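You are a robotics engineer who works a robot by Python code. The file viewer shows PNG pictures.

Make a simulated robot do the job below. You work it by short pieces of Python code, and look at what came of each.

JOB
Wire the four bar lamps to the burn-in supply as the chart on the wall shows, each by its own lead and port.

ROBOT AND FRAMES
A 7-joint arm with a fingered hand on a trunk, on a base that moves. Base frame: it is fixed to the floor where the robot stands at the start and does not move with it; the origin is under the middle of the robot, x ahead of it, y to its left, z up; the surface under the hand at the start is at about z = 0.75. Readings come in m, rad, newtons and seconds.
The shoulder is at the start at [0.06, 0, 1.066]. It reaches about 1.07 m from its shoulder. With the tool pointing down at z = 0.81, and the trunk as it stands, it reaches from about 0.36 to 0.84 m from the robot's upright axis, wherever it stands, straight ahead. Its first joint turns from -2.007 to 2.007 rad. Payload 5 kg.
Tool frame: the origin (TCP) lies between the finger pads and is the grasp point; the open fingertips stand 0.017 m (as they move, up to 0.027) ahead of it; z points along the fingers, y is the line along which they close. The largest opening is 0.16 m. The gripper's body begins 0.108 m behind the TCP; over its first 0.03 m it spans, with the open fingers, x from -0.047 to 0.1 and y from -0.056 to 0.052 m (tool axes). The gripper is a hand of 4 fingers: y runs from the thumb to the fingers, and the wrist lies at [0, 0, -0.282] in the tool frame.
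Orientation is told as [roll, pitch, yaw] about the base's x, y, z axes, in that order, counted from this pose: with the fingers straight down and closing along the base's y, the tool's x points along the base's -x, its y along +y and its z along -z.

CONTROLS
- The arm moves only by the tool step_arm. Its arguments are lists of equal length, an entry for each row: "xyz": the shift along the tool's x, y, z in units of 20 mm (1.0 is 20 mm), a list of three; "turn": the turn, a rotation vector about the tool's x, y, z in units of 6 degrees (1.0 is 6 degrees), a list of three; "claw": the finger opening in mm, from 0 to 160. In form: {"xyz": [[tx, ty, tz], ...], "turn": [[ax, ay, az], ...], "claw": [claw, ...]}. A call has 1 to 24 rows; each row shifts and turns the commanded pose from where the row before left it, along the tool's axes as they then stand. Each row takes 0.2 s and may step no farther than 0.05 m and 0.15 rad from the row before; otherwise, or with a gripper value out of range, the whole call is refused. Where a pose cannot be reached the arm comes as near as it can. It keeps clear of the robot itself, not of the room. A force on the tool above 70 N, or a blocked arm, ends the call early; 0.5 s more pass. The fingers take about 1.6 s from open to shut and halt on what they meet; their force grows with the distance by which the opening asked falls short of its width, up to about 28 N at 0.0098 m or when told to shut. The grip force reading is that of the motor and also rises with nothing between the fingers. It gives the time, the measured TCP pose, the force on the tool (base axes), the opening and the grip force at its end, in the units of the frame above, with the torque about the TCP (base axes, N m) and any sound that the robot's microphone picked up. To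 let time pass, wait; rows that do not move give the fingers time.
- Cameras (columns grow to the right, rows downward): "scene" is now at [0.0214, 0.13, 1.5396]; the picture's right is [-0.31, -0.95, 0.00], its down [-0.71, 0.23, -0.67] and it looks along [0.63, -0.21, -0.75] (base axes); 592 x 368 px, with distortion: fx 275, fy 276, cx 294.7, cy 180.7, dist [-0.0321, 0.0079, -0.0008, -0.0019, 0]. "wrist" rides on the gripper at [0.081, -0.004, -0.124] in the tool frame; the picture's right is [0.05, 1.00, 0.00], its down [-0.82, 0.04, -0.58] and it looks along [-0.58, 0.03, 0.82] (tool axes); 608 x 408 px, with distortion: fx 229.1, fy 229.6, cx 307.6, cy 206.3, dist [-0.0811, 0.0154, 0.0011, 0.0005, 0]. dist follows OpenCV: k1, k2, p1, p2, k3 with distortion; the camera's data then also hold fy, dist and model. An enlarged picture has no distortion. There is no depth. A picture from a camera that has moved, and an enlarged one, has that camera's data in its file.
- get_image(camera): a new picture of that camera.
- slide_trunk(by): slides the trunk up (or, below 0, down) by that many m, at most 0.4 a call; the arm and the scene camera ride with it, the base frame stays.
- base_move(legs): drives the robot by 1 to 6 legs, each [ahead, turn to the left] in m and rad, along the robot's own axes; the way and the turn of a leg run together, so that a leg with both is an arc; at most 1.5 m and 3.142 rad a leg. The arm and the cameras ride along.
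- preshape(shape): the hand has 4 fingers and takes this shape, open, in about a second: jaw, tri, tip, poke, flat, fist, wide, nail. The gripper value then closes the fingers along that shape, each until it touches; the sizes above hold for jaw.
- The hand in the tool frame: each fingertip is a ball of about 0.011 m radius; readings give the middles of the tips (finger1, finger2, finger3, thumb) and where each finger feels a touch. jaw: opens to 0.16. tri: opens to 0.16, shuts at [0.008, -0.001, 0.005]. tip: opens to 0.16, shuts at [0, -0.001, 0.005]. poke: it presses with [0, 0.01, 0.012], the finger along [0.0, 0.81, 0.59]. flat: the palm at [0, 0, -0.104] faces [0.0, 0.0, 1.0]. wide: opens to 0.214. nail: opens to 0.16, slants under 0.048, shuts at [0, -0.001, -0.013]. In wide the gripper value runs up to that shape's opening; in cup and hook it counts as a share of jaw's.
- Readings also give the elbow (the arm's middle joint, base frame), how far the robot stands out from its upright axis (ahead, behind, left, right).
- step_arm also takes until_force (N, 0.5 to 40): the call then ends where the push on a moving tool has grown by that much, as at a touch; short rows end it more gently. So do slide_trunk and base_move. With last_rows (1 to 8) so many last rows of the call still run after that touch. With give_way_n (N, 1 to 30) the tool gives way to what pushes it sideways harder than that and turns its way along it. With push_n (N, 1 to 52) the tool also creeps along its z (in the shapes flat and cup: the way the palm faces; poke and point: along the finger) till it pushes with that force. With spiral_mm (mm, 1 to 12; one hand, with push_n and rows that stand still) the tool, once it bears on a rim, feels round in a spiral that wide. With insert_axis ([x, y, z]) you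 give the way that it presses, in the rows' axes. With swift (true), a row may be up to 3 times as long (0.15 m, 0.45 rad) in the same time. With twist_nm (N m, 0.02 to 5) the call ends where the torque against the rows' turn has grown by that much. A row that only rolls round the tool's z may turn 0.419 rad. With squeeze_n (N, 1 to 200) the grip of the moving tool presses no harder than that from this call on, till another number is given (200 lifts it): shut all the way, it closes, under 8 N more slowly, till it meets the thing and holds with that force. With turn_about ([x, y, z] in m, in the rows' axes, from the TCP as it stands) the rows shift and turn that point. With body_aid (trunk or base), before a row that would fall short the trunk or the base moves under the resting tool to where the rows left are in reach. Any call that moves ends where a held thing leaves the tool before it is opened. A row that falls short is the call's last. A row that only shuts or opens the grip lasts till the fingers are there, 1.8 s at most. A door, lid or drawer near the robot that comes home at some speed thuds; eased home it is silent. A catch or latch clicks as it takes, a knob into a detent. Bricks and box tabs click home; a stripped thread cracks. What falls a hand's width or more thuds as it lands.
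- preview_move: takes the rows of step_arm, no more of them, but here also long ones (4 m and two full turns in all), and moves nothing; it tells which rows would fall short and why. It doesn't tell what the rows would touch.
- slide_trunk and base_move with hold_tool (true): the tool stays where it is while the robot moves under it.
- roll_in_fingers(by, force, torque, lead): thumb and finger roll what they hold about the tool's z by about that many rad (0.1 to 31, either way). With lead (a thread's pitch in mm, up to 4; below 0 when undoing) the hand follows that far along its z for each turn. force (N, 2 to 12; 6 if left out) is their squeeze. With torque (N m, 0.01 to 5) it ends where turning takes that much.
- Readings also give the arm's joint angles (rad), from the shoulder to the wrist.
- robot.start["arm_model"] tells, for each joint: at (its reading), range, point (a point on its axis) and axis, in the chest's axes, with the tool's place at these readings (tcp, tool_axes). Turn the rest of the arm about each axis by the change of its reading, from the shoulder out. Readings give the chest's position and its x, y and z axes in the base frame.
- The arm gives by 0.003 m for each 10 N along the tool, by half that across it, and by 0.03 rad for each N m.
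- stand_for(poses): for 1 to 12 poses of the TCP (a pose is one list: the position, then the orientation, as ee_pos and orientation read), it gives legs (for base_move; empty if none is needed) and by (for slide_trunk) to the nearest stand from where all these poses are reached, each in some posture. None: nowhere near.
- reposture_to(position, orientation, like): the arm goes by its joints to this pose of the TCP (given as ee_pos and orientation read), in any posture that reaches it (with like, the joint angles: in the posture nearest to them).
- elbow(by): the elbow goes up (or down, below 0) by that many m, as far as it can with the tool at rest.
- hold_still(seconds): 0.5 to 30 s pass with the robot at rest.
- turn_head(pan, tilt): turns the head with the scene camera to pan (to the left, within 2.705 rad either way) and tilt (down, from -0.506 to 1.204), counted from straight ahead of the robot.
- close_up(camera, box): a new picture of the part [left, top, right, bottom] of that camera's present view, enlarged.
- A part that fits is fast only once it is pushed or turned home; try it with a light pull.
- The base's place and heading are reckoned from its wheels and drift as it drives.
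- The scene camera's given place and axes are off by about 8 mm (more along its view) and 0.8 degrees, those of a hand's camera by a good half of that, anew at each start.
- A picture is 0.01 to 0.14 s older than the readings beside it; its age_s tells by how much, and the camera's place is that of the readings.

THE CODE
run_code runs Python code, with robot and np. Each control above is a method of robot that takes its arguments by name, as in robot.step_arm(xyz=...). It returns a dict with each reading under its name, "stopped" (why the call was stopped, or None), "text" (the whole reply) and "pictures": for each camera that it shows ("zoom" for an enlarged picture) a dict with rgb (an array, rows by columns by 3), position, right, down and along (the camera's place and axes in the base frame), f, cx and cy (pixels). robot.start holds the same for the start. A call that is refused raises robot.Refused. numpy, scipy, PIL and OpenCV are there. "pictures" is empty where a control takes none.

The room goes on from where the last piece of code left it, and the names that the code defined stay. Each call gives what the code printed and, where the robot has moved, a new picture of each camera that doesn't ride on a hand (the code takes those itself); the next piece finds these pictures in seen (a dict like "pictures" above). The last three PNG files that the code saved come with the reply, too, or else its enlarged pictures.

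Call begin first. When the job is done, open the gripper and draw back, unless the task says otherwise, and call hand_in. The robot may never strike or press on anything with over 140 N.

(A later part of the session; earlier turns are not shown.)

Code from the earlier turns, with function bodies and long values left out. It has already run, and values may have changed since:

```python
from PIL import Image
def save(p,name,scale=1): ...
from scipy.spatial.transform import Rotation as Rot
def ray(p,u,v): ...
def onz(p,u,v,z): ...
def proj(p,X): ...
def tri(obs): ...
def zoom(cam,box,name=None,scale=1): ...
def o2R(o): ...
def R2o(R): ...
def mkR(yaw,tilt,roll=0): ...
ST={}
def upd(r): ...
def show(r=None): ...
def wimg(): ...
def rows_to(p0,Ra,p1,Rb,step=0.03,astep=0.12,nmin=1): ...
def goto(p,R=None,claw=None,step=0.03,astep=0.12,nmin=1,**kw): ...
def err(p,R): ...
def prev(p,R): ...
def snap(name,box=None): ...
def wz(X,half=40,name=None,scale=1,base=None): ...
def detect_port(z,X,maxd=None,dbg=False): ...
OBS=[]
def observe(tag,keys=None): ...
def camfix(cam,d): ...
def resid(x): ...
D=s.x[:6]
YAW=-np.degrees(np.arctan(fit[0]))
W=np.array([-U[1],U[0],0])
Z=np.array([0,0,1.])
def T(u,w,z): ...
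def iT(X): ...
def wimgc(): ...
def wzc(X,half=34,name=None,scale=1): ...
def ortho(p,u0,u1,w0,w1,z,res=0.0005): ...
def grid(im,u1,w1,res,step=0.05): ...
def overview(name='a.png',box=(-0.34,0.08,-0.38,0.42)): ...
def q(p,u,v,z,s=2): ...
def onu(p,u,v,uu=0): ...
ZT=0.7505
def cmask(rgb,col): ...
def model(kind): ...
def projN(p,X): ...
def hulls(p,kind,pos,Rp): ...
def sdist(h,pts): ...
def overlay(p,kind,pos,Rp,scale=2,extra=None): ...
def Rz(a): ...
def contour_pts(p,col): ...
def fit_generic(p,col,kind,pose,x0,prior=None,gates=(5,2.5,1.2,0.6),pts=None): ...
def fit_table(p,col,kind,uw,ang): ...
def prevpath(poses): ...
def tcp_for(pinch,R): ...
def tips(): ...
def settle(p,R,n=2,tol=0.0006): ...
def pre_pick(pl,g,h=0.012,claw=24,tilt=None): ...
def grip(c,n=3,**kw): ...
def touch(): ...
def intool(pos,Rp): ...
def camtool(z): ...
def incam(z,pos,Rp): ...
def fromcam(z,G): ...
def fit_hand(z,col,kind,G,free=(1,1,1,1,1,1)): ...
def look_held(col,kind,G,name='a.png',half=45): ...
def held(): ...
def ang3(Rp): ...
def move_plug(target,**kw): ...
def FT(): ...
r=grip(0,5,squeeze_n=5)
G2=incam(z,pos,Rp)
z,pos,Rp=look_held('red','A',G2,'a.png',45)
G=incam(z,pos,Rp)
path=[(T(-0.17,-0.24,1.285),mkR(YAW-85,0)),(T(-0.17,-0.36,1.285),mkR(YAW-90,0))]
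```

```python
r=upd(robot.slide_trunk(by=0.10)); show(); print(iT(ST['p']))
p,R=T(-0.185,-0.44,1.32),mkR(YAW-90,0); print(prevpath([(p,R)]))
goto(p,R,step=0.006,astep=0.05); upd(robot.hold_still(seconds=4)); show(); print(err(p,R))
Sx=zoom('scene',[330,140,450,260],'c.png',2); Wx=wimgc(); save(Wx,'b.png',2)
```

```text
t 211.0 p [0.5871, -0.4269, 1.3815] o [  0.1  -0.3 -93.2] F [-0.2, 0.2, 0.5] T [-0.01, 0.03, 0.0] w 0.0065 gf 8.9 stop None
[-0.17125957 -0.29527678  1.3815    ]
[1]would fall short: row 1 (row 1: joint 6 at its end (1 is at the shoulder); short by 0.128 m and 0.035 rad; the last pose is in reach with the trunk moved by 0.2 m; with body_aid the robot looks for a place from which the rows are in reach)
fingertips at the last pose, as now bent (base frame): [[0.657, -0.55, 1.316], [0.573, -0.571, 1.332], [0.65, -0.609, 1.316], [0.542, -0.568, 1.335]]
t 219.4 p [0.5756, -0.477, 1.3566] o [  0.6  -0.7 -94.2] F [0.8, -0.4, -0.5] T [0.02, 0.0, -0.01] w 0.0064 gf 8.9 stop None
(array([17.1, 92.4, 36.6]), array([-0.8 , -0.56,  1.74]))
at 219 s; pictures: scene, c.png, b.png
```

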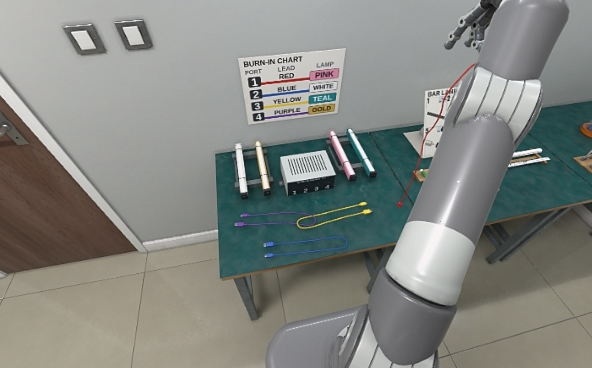

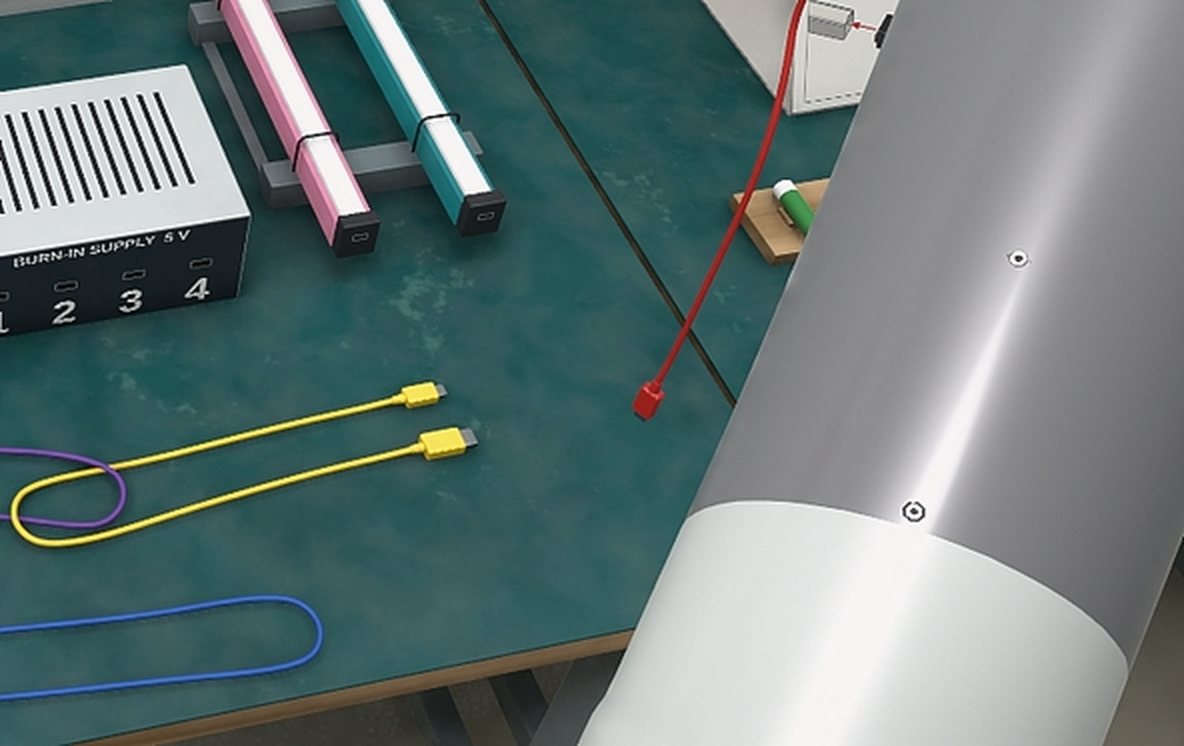

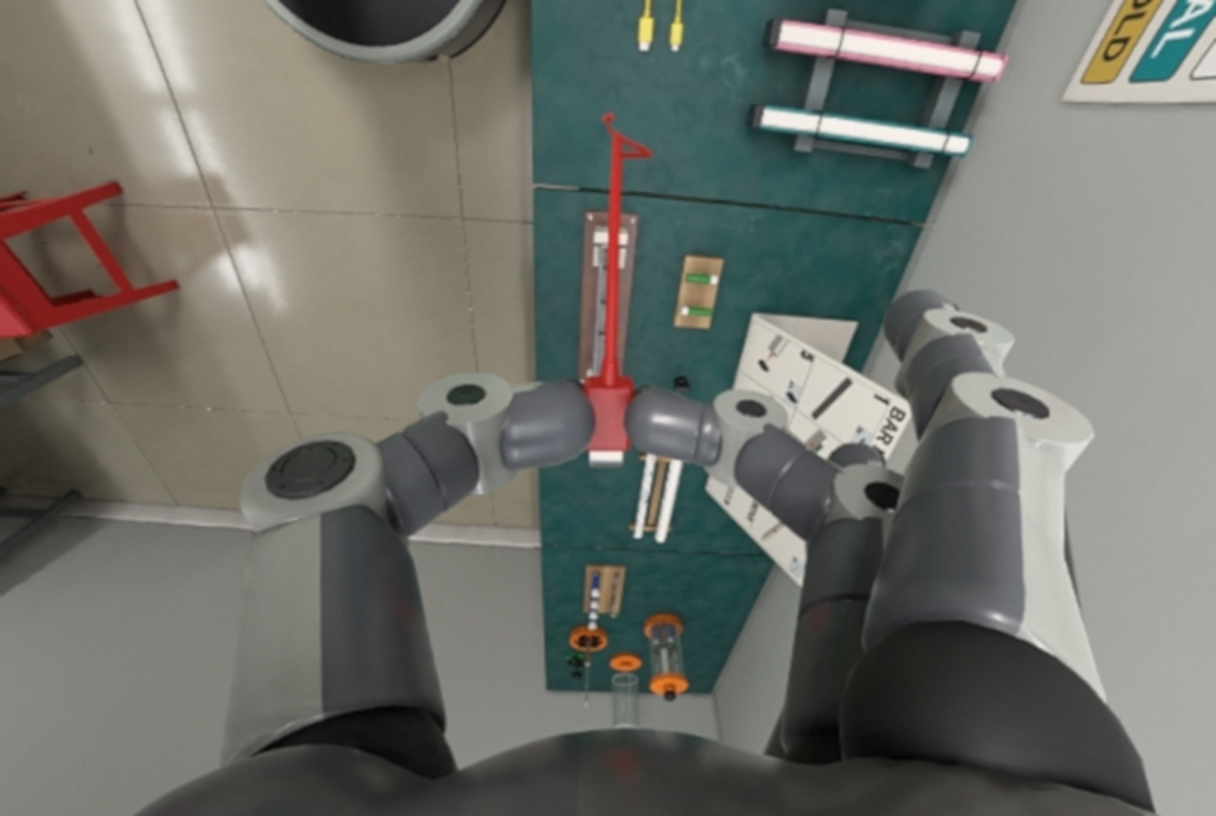

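```python
X,e=tri([(Wx,304,59),(Sx,322,201)]); print(iT(X),e,iT(ST['p']))
off=iT(X)-iT(ST['p'])
p=T(-0.24-off[0],-0.285-off[1],0.775-off[2]); R=mkR(YAW-90,0); print(iT(p)); t=prevpath([(p,R)]); print(t)
if 'every' in t:
    goto(p,R,step=0.005); upd(robot.hold_still(seconds=2)); print(err(p,R))
    goto(p-Z*0.06+W*0.05,R,step=0.005); goto(p-Z*0.14+W*0.14,R,step=0.008); snap('o')
zoom('scene',[300,140,450,270],'c.png',2); save(wimg(),'b.png',2); print(iT(ST['p']))
```

```text
[-0.18397584 -0.28724044  0.82923018] [0.0022573376495066944, 0.002257337649506658] [-0.17752463 -0.34629648  1.3566    ]
[-0.23354879 -0.34405604  1.30236982]
[1]every row is in reach
fingertips at the last pose, as now bent (base frame): [[0.618, -0.45, 1.3], [0.535, -0.472, 1.316], [0.612, -0.51, 1.299], [0.504, -0.468, 1.319]]
(array([-0.4, -1.1,  1. ]), array([ 0.28, -0.09, -0.16]))
[-0.23540483 -0.20712937  1.1638    ]
at 234 s; pictures: scene, c.png, b.png
```

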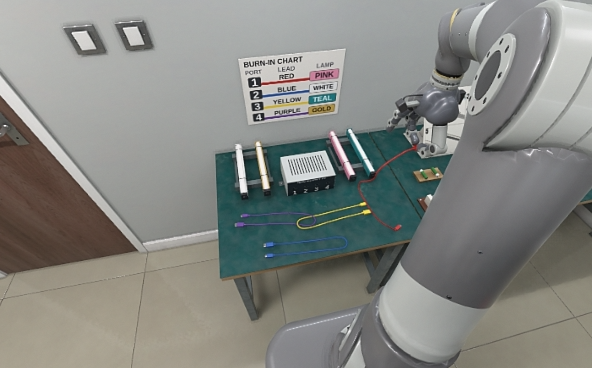

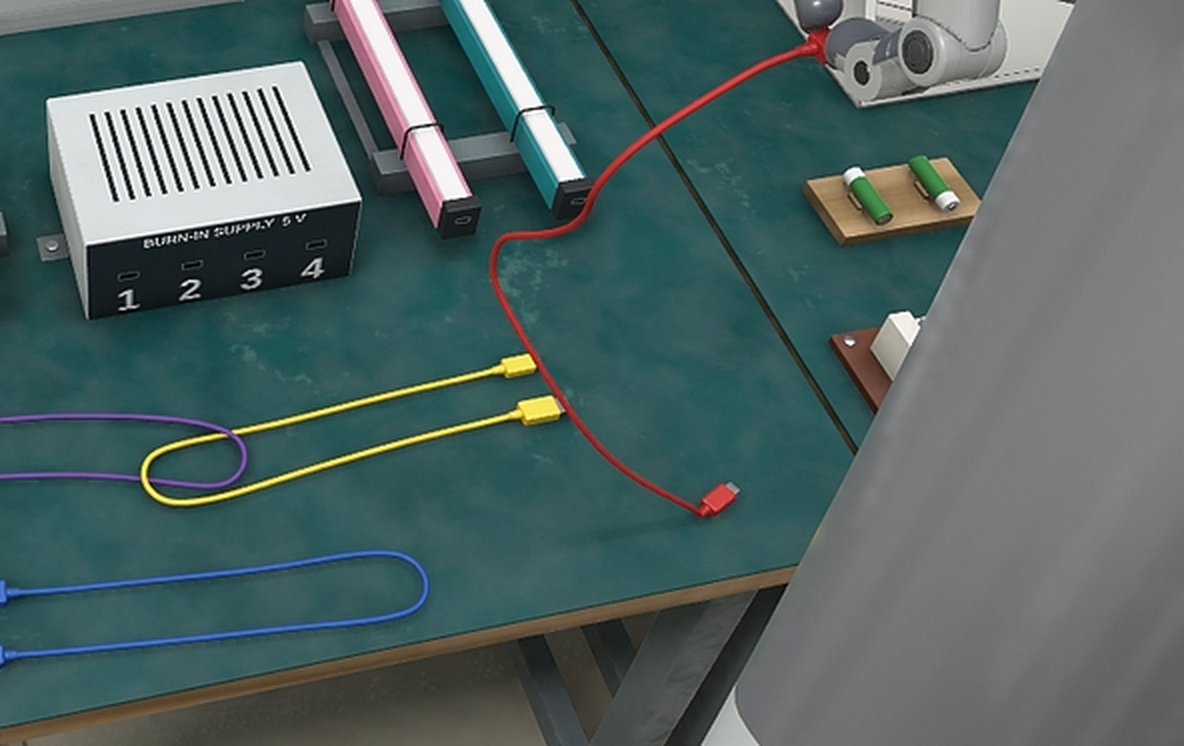

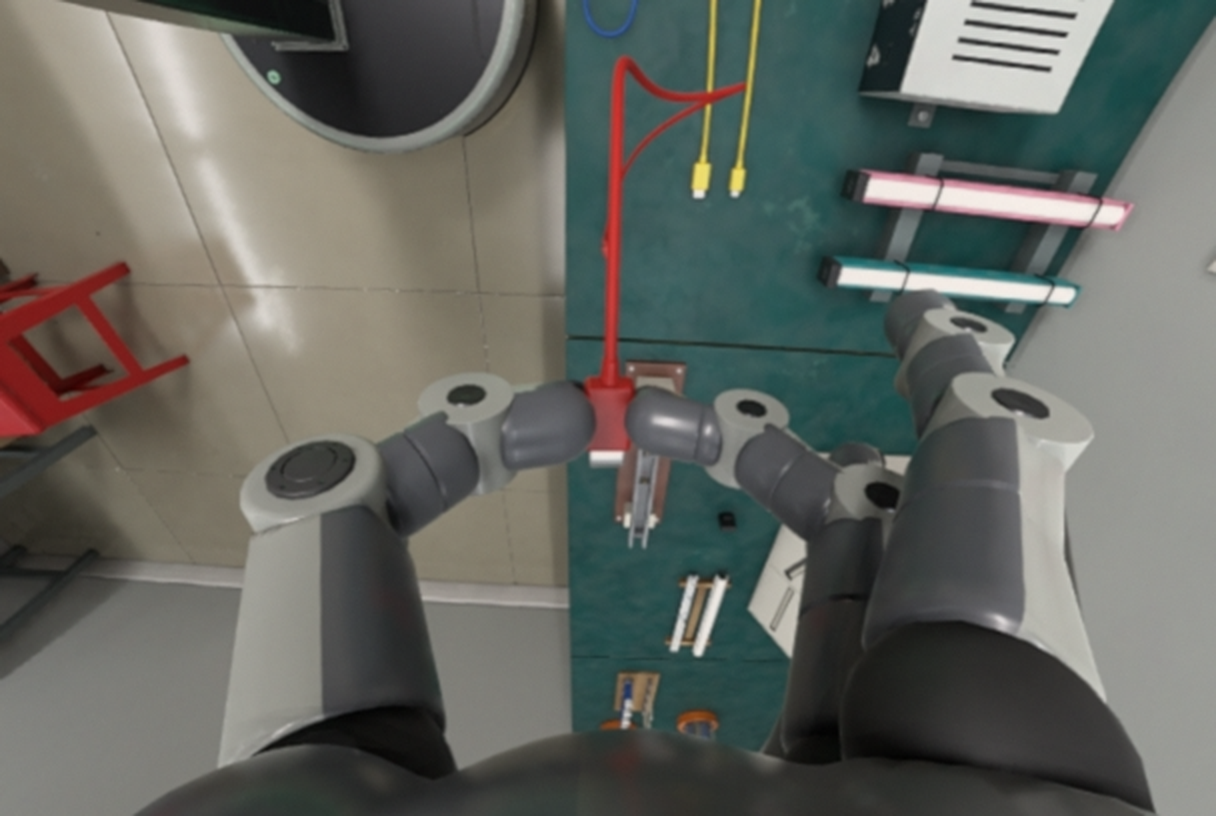

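```python
r=upd(robot.slide_trunk(by=-0.10)); print(iT(ST['p']),r['trunk travel left (down, up)'])
path=[(T(-0.21,-0.22,0.95),mkR(YAW-82,0)),(T(-0.195,-0.28,0.84),mkR(YAW-80,0))]
print(prevpath(path))
for p,R in path: goto(p,R,step=0.01,astep=0.05)
snap('o'); show()
zoom('scene',[260,140,450,270],'c.png',2); save(wimg(),'b.png',2); print(iT(ST['p']))
```

```text
[-0.23601194 -0.20709186  1.0638    ] [-0.675, 0.315]
[1, 2]every row is in reach
fingertips at the last pose, as now bent (base frame): [[0.658, -0.373, 0.834], [0.579, -0.408, 0.85], [0.662, -0.432, 0.834], [0.549, -0.411, 0.854]]
t 242.2 p [0.5642, -0.4105, 0.8406] o [  0.    0.2 -86. ] F [0.2, -0.5, 0.2] T [0.01, -0.02, 0.02] w 0.0061 gf 9.0 stop None
[-0.19573066 -0.28132917  0.8406    ]
at 242 s; pictures: scene, c.png, b.png
```

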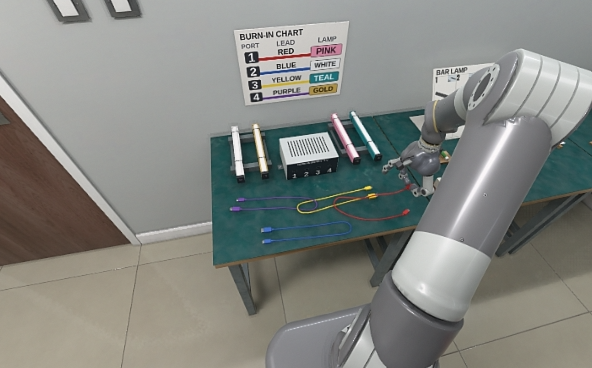

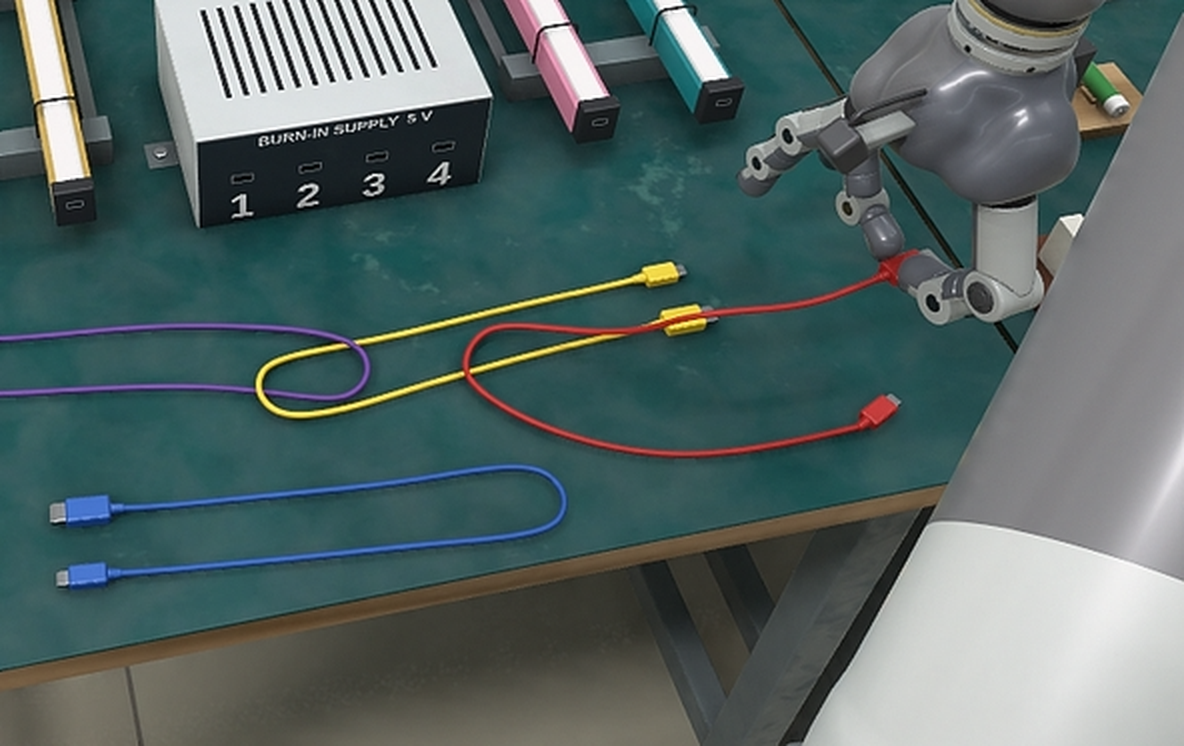

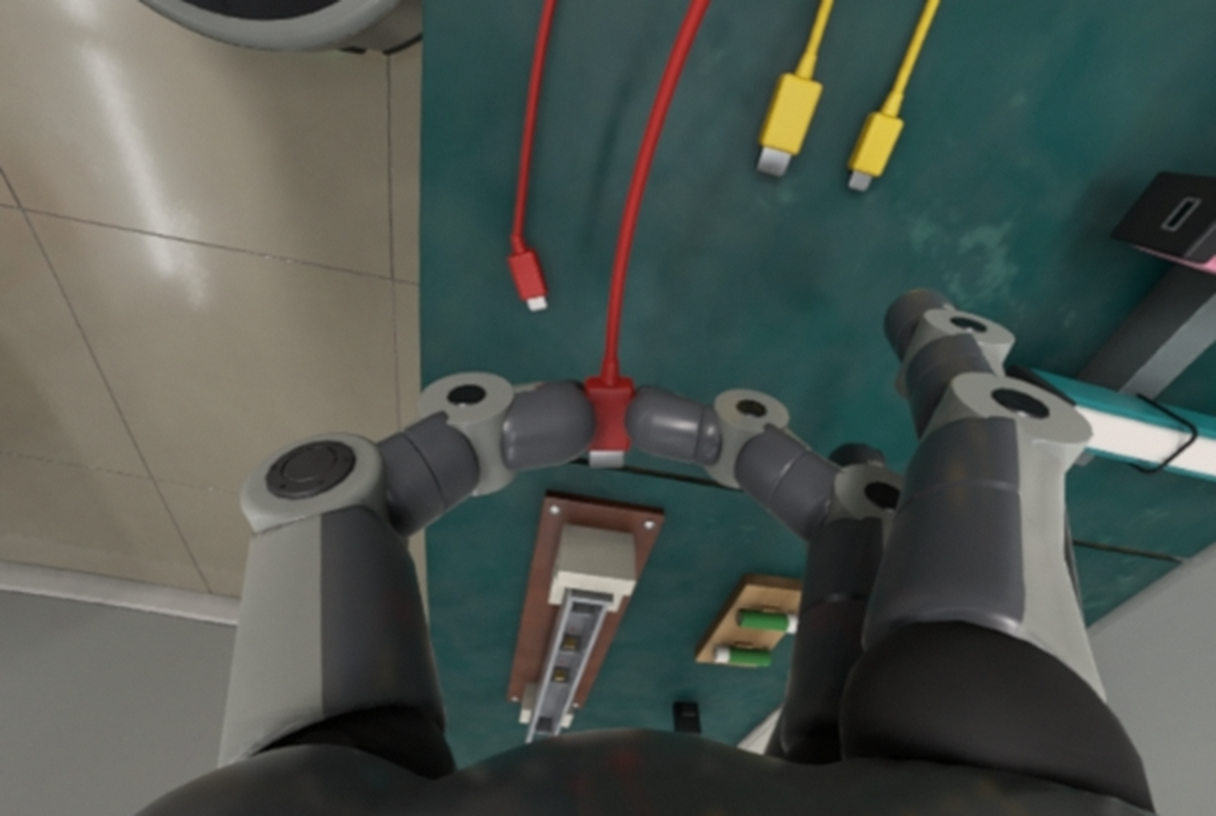

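```python
path=[(T(-0.25,-0.31,0.81),mkR(YAW-75,0)),(T(-0.25,-0.34,0.785),mkR(YAW-72,0)),(T(-0.20,-0.33,0.772),mkR(YAW-80,0))]
print(prevpath(path))
for p,R in path: goto(p,R,step=0.008,astep=0.05)
snap('o'); show()
zoom('scene',[260,140,450,270],'c.png',2); save(wimg(),'b.png',2); print(iT(ST['p']))
```

```text
[1, 2, 3]every row is in reach
fingertips at the last pose, as now bent (base frame): [[0.649, -0.422, 0.767], [0.57, -0.457, 0.783], [0.653, -0.481, 0.767], [0.539, -0.46, 0.786]]
t 248.4 p [0.5552, -0.4597, 0.7706] o [ -0.3   0.  -85.6] F [-0.5, -0.2, -0.6] T [-0.01, 0.0, 0.0] w 0.0066 gf 9.1 stop None
[-0.19960202 -0.33119552  0.7706    ]
at 248 s; pictures: scene, c.png, b.png
```

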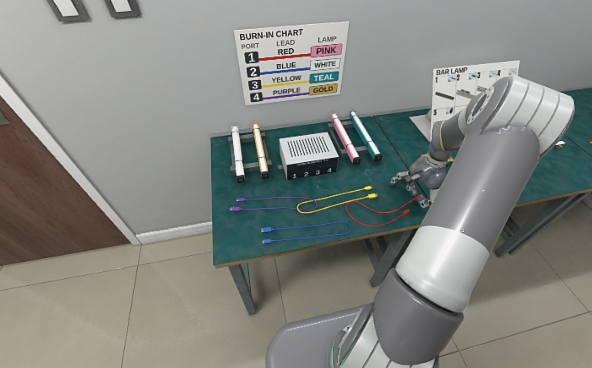

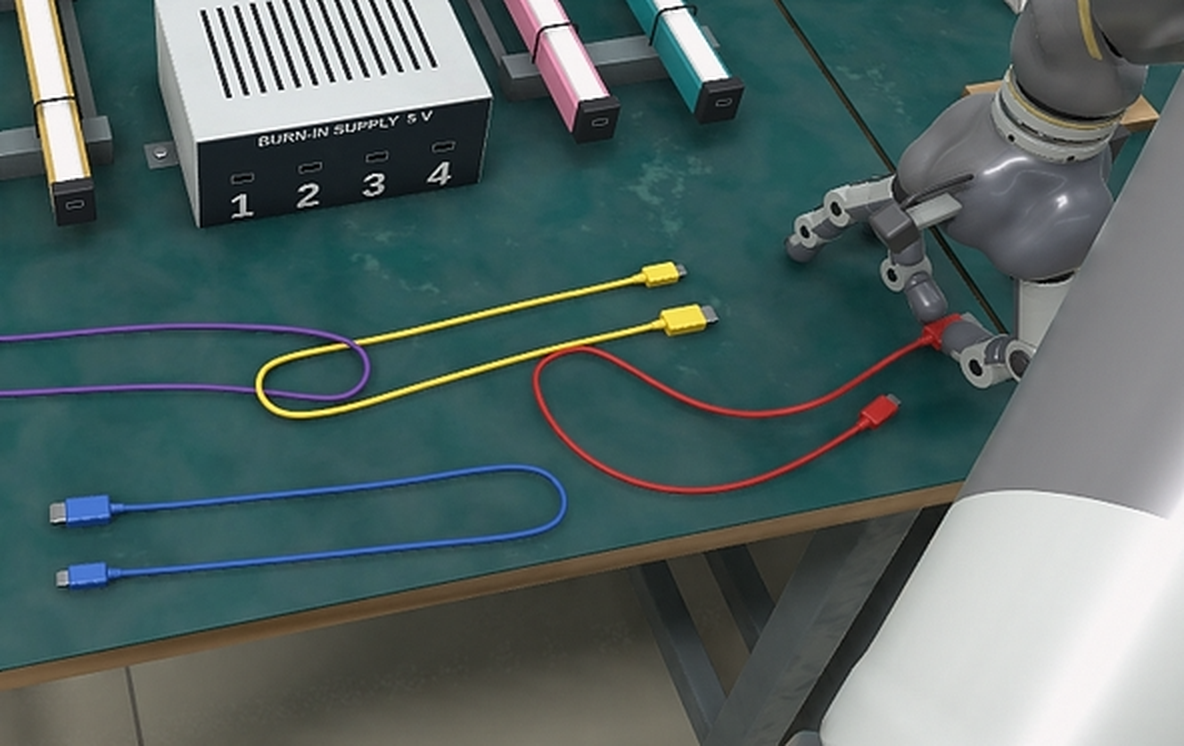

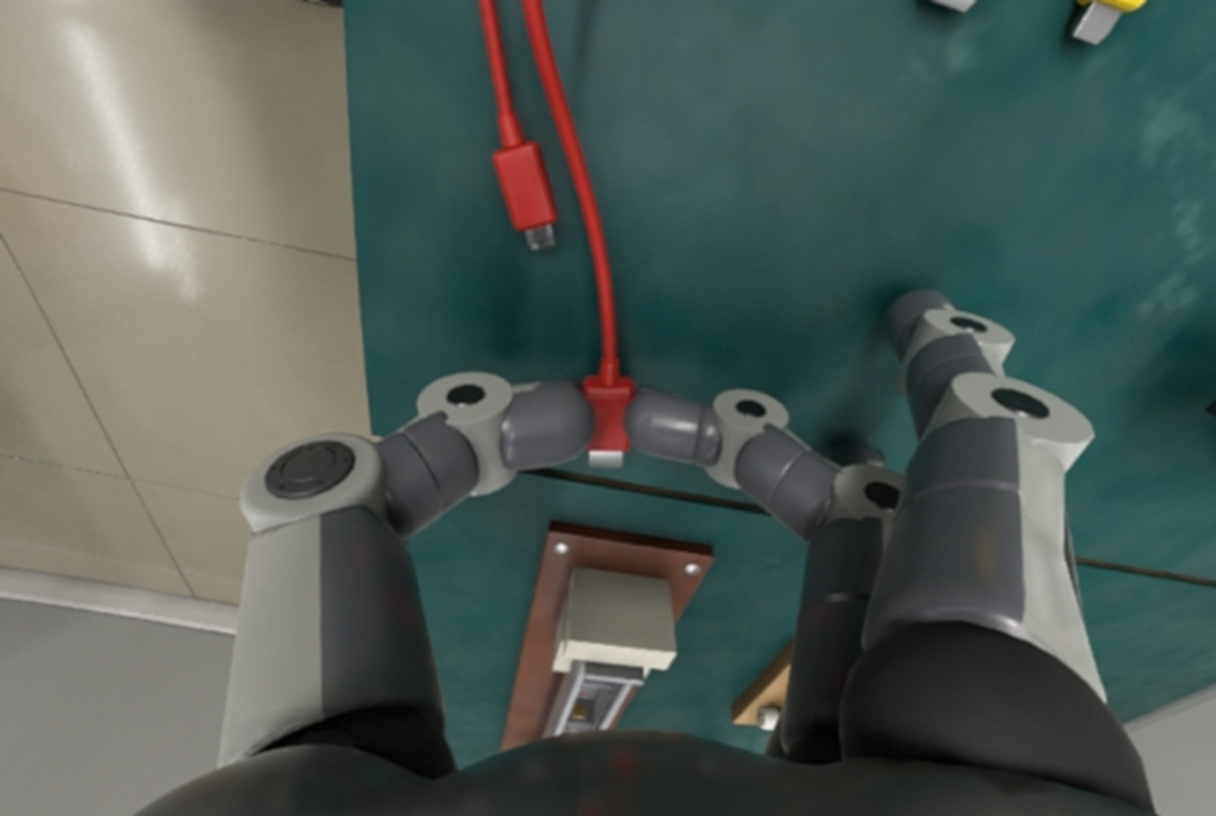

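```python
goto(T(-0.195,-0.33,0.768),mkR(YAW-86,0),step=0.008); grip(0,4,squeeze_n=1.5); print(ST['r']['fingertips'])
r=goto(ST['p']-Z*0.0135,step=0.0015,until_force=2); show(); print(touch())
grip(12,3); snap('o'); z,pos,Rp=look_held('red','A',G,None,60); print(iT(pos),ang3(Rp))
grip(22,3); snap('o'); z,pos,Rp=look_held('red','A',incam(z,pos,Rp),'a.png',60); print(iT(pos),ang3(Rp))
zoom('scene',[260,140,450,270],'c.png',2)
```

```text
[[0.0301, 0.1142, -0.0058], [-0.0001, 0.0136, -0.0119], [-0.0304, 0.1132, -0.006], [-0.0002, -0.0185, -0.0133]]
t 252.5 p [0.5604, -0.4583, 0.7552] o [  0.1  -0.1 -92. ] F [0.3, -0.5, 0.3] T [-0.01, -0.01, 0.02] w 0.0076 gf 1.2 stop None
['touch: [-, [0.0, 0.0066, -0.0021], -, [0.0008, -0.0087, -0.0016]]']
shift [-0.03 -0.19  1.54  1.7   4.01  3.8 ] 350 0.19
[-0.19203096 -0.35063488  0.7549959 ] [  0.2   2.  -81.9]
shift [-0.03 -3.51  0.69 17.39 -3.17  5.93] 376 0.17
[-0.19385632 -0.35081206  0.75676789] [ 17.6  -2.1 -76.5]
at 256 s; pictures: scene, a.png, c.png
```

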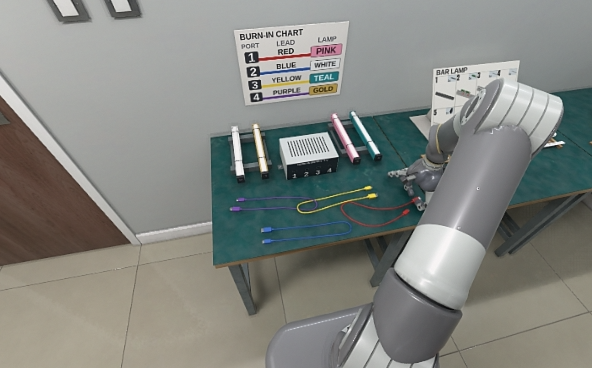

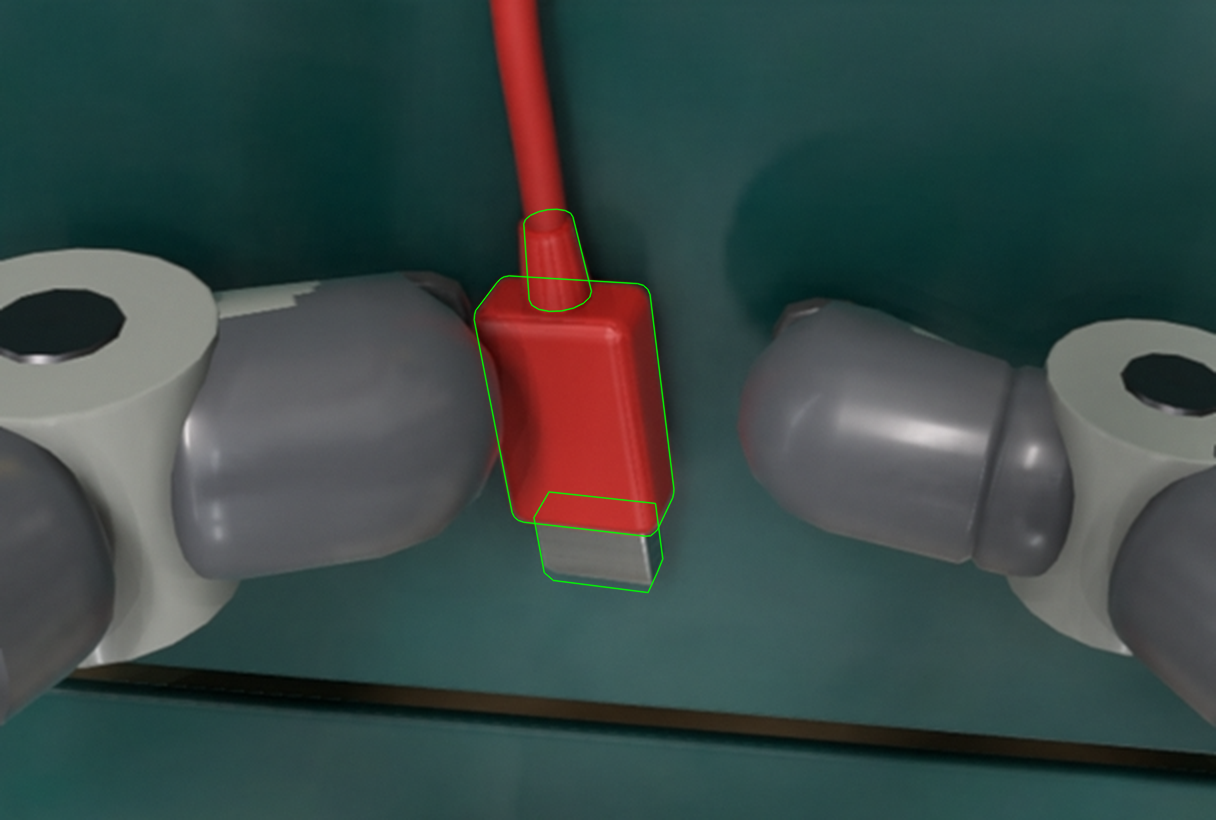

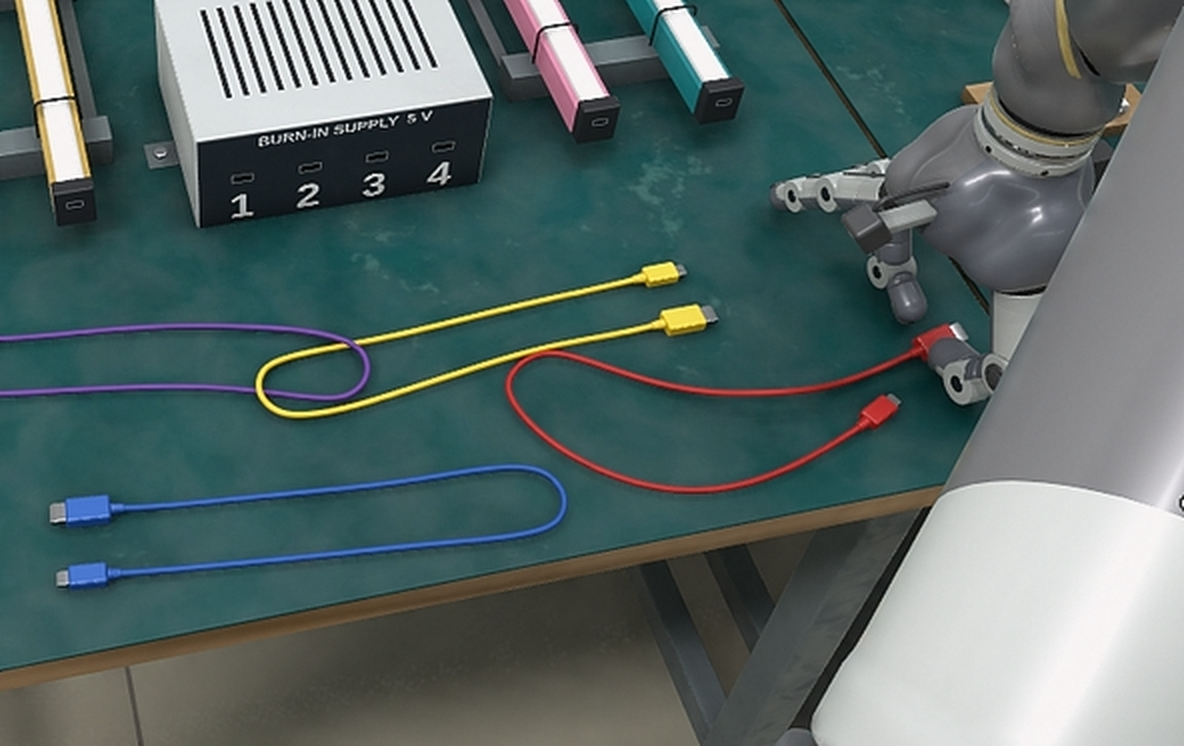

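```python
Gx=incam(z,pos,Rp)
grip(34,3); snap('o'); z,pos,Rp=look_held('red','A',Gx,'a.png',60); print(iT(pos),ang3(Rp))
goto(ST['p']+Z*0.05,step=0.005); snap('o'); wzc(pos,60,'b.png',2)
zoom('scene',[260,140,450,270],'c.png',2)
```

```text
shift [-1.58  0.9   2.48 -1.38  2.9  -0.79] 410 0.17
[-0.19412261 -0.34916114  0.75845495] [ 16.2   1.  -76.5]
at 261 s; pictures: scene, a.png, b.png, c.png
```

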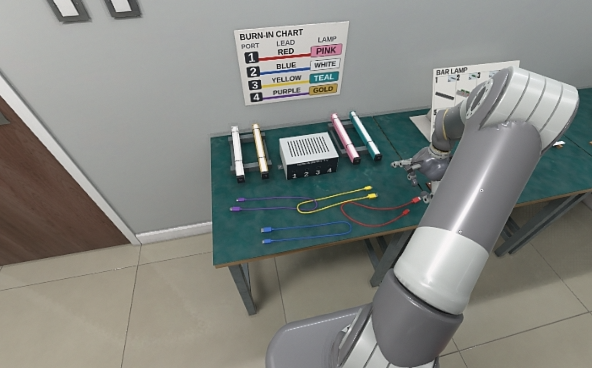

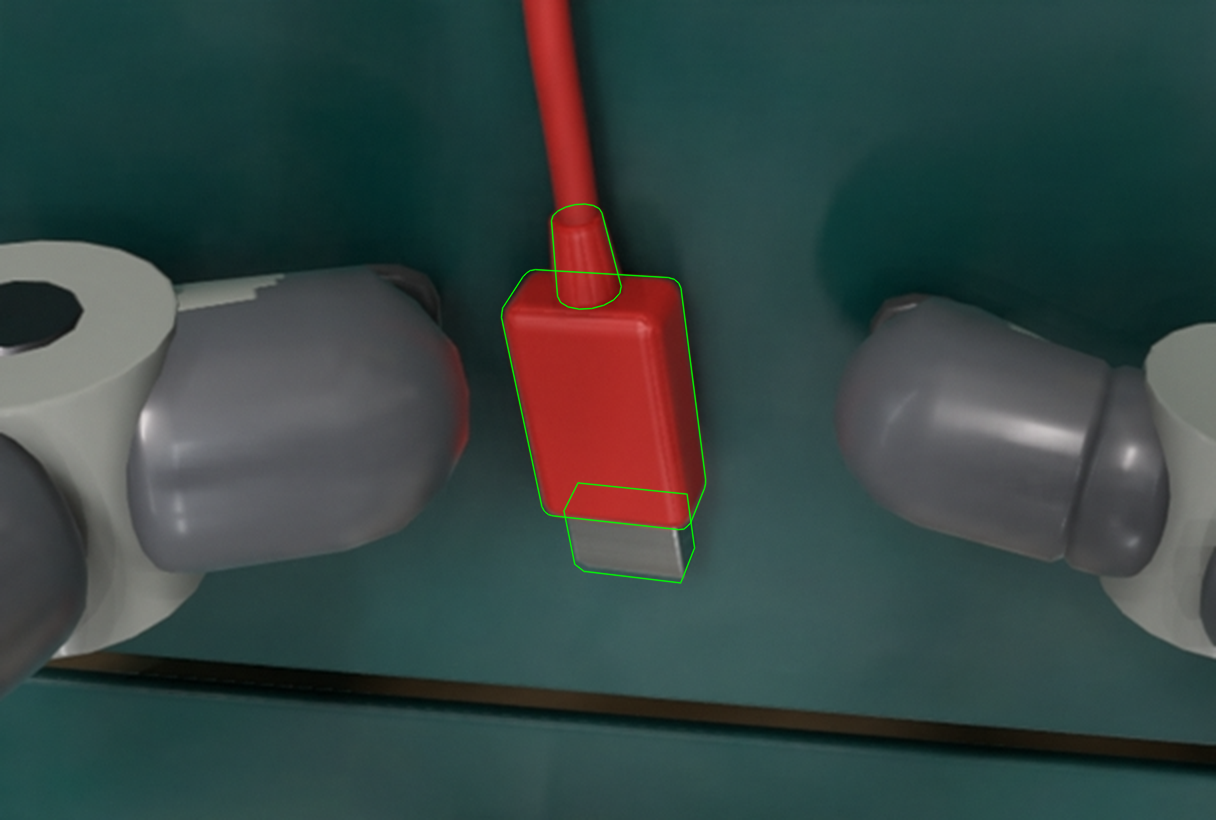

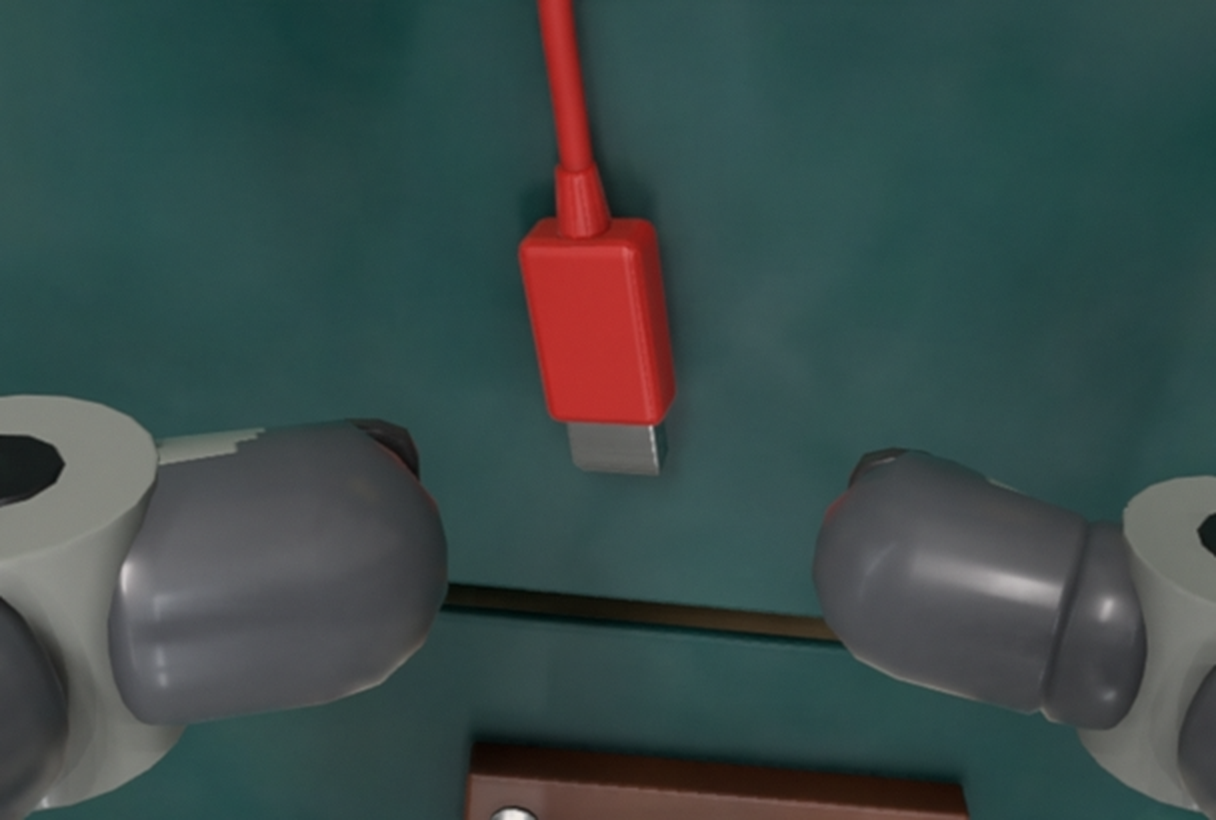

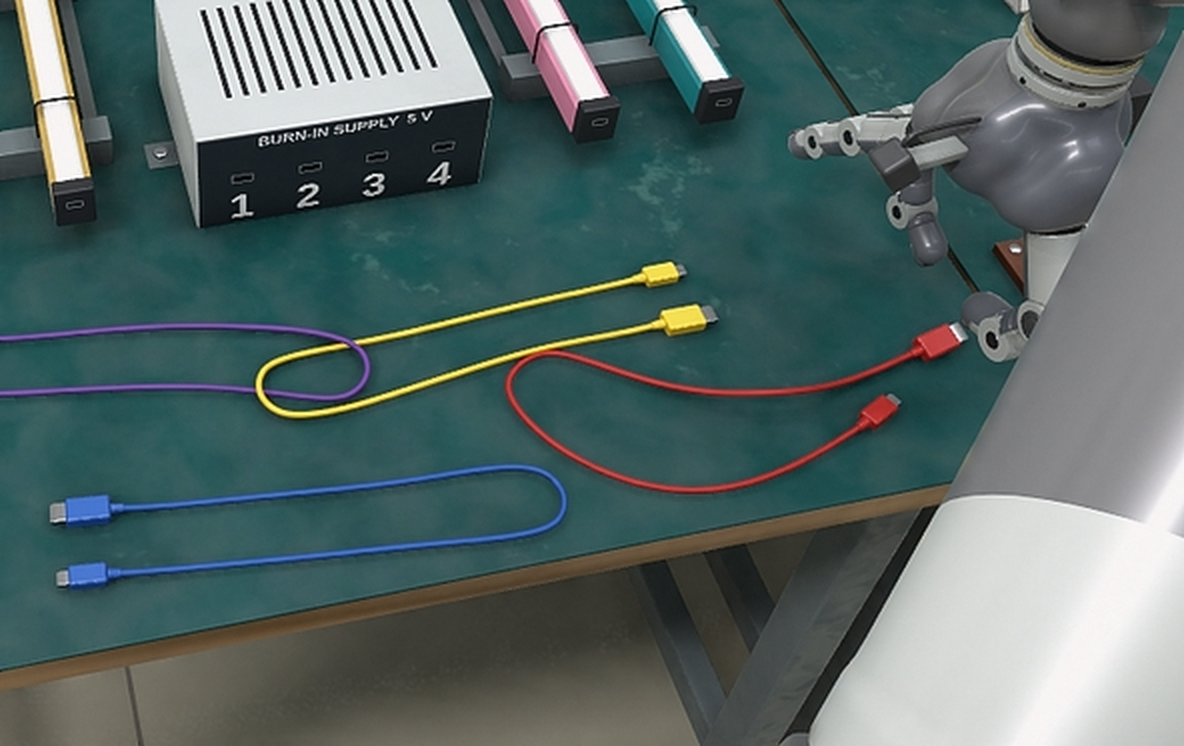

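```python
# fixed camera-in-tool transform, averaged
ps=[];Rs=[]
for o in OBS:
    c=camfix(o['cam'],D); oo,C=camtool(c); ps.append(o['tR'].T@(oo-o['tp'])); Rs.append(o['tR'].T@C)
CT_p=np.mean(ps,0); CT_R=Rot.from_matrix(np.array(Rs)).mean().as_matrix(); print(CT_p,np.std(ps,0))
def cam2tool(G): return CT_p+CT_R@G[0],CT_R@G[1]
print('red A was held at',cam2tool(G)[0])
def rel(d,dR=None,about=None,step=0.01,astep=0.06,**kw):
    R=ST['R'] if dR is None else dR@ST['R']
    p=ST['p']+np.array(d,float)
    if dR is not None and about is not None: p=p+(about+dR@(ST['p']-about)-ST['p'])
    return goto(p,R,step=step,astep=astep,**kw)
def hover(col,kind,uw,ang,mir,g,h,claw,name='a.png',wrap=0):
    # uw: body front; returns refined plug pose
    a=np.radians(ang); c=T(uw[0]-g*np.cos(a),uw[1]-g*np.sin(a),ZT+0.003+h)
    R=mkR(YAW+ang+(180 if mir else 0),0); goto(c-R@np.array([0,-0.0012,0]),R,claw=claw,step=0.015); snap('o')
    return measure(col,kind,uw,ang,name)
def measure(col,kind,uw,ang,name='a.png'):
    z=wzc(T(uw[0],uw[1],ZT+0.004)-Rz(np.radians(YAW+ang))[:,0]*0.01,45); pl=fit_table(z,col,kind,uw,ang)
    if name: Image.fromarray(overlay(z,kind,*pl[:2])).save(name)
    Gc=incam(z,*pl[:2]); return pl,Gc
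def align(Gc,g,mir,dz=0):
    pt,Rt=cam2tool(Gc); pinch=pt-Rt[:,0]*g
    ax=Rt[:,0]*(1 if mir else -1); dyaw=-np.arctan2(ax[1],ax[0])   # tool z points down
    d=ST['R']@np.array([pinch[0],pinch[1]+0.0012,0]); d[2]=dz
    print('align mm',(pinch*1000).round(1),'dyaw',np.degrees(dyaw).round(1))
    return rel(d,Rz(dyaw))
goto(T(-0.17,-0.27,0.88),mkR(YAW-140,0),claw=22)
path=[(T(-0.14,-0.22,0.88),mkR(YAW-200,0)),(T(-0.12,-0.19,0.87),mkR(YAW-268,0))]
print(prevpath(path))
for p,R in path: goto(p,R)
pl,Gc=hover('yellow','C',(-0.104,-0.203),-88,True,0.0165,0.06,22); print(ST['r']['joint angles']); save(wimg(),'b.png',2)
```

```text
[ 0.08123702 -0.00220059 -0.12460674] [0.00080397 0.00082641 0.00078069]
red A was held at [-0.02141939 -0.00058857  0.00125822]
[2, 4]every row is in reach
fingertips at the last pose, as now bent (base frame): [[0.53, -0.348, 0.88], [0.628, -0.325, 0.883], [0.53, -0.288, 0.884], [0.674, -0.328, 0.884]]
yellow C front at [-0.1067 -0.198   0.754 ] ang -88.4 n 346 rms 0.16
[0.091, 0.773, -0.49, 1.604, 0.173, 1.019, 2.084]
at 270 s; pictures: scene, a.png, b.png
```

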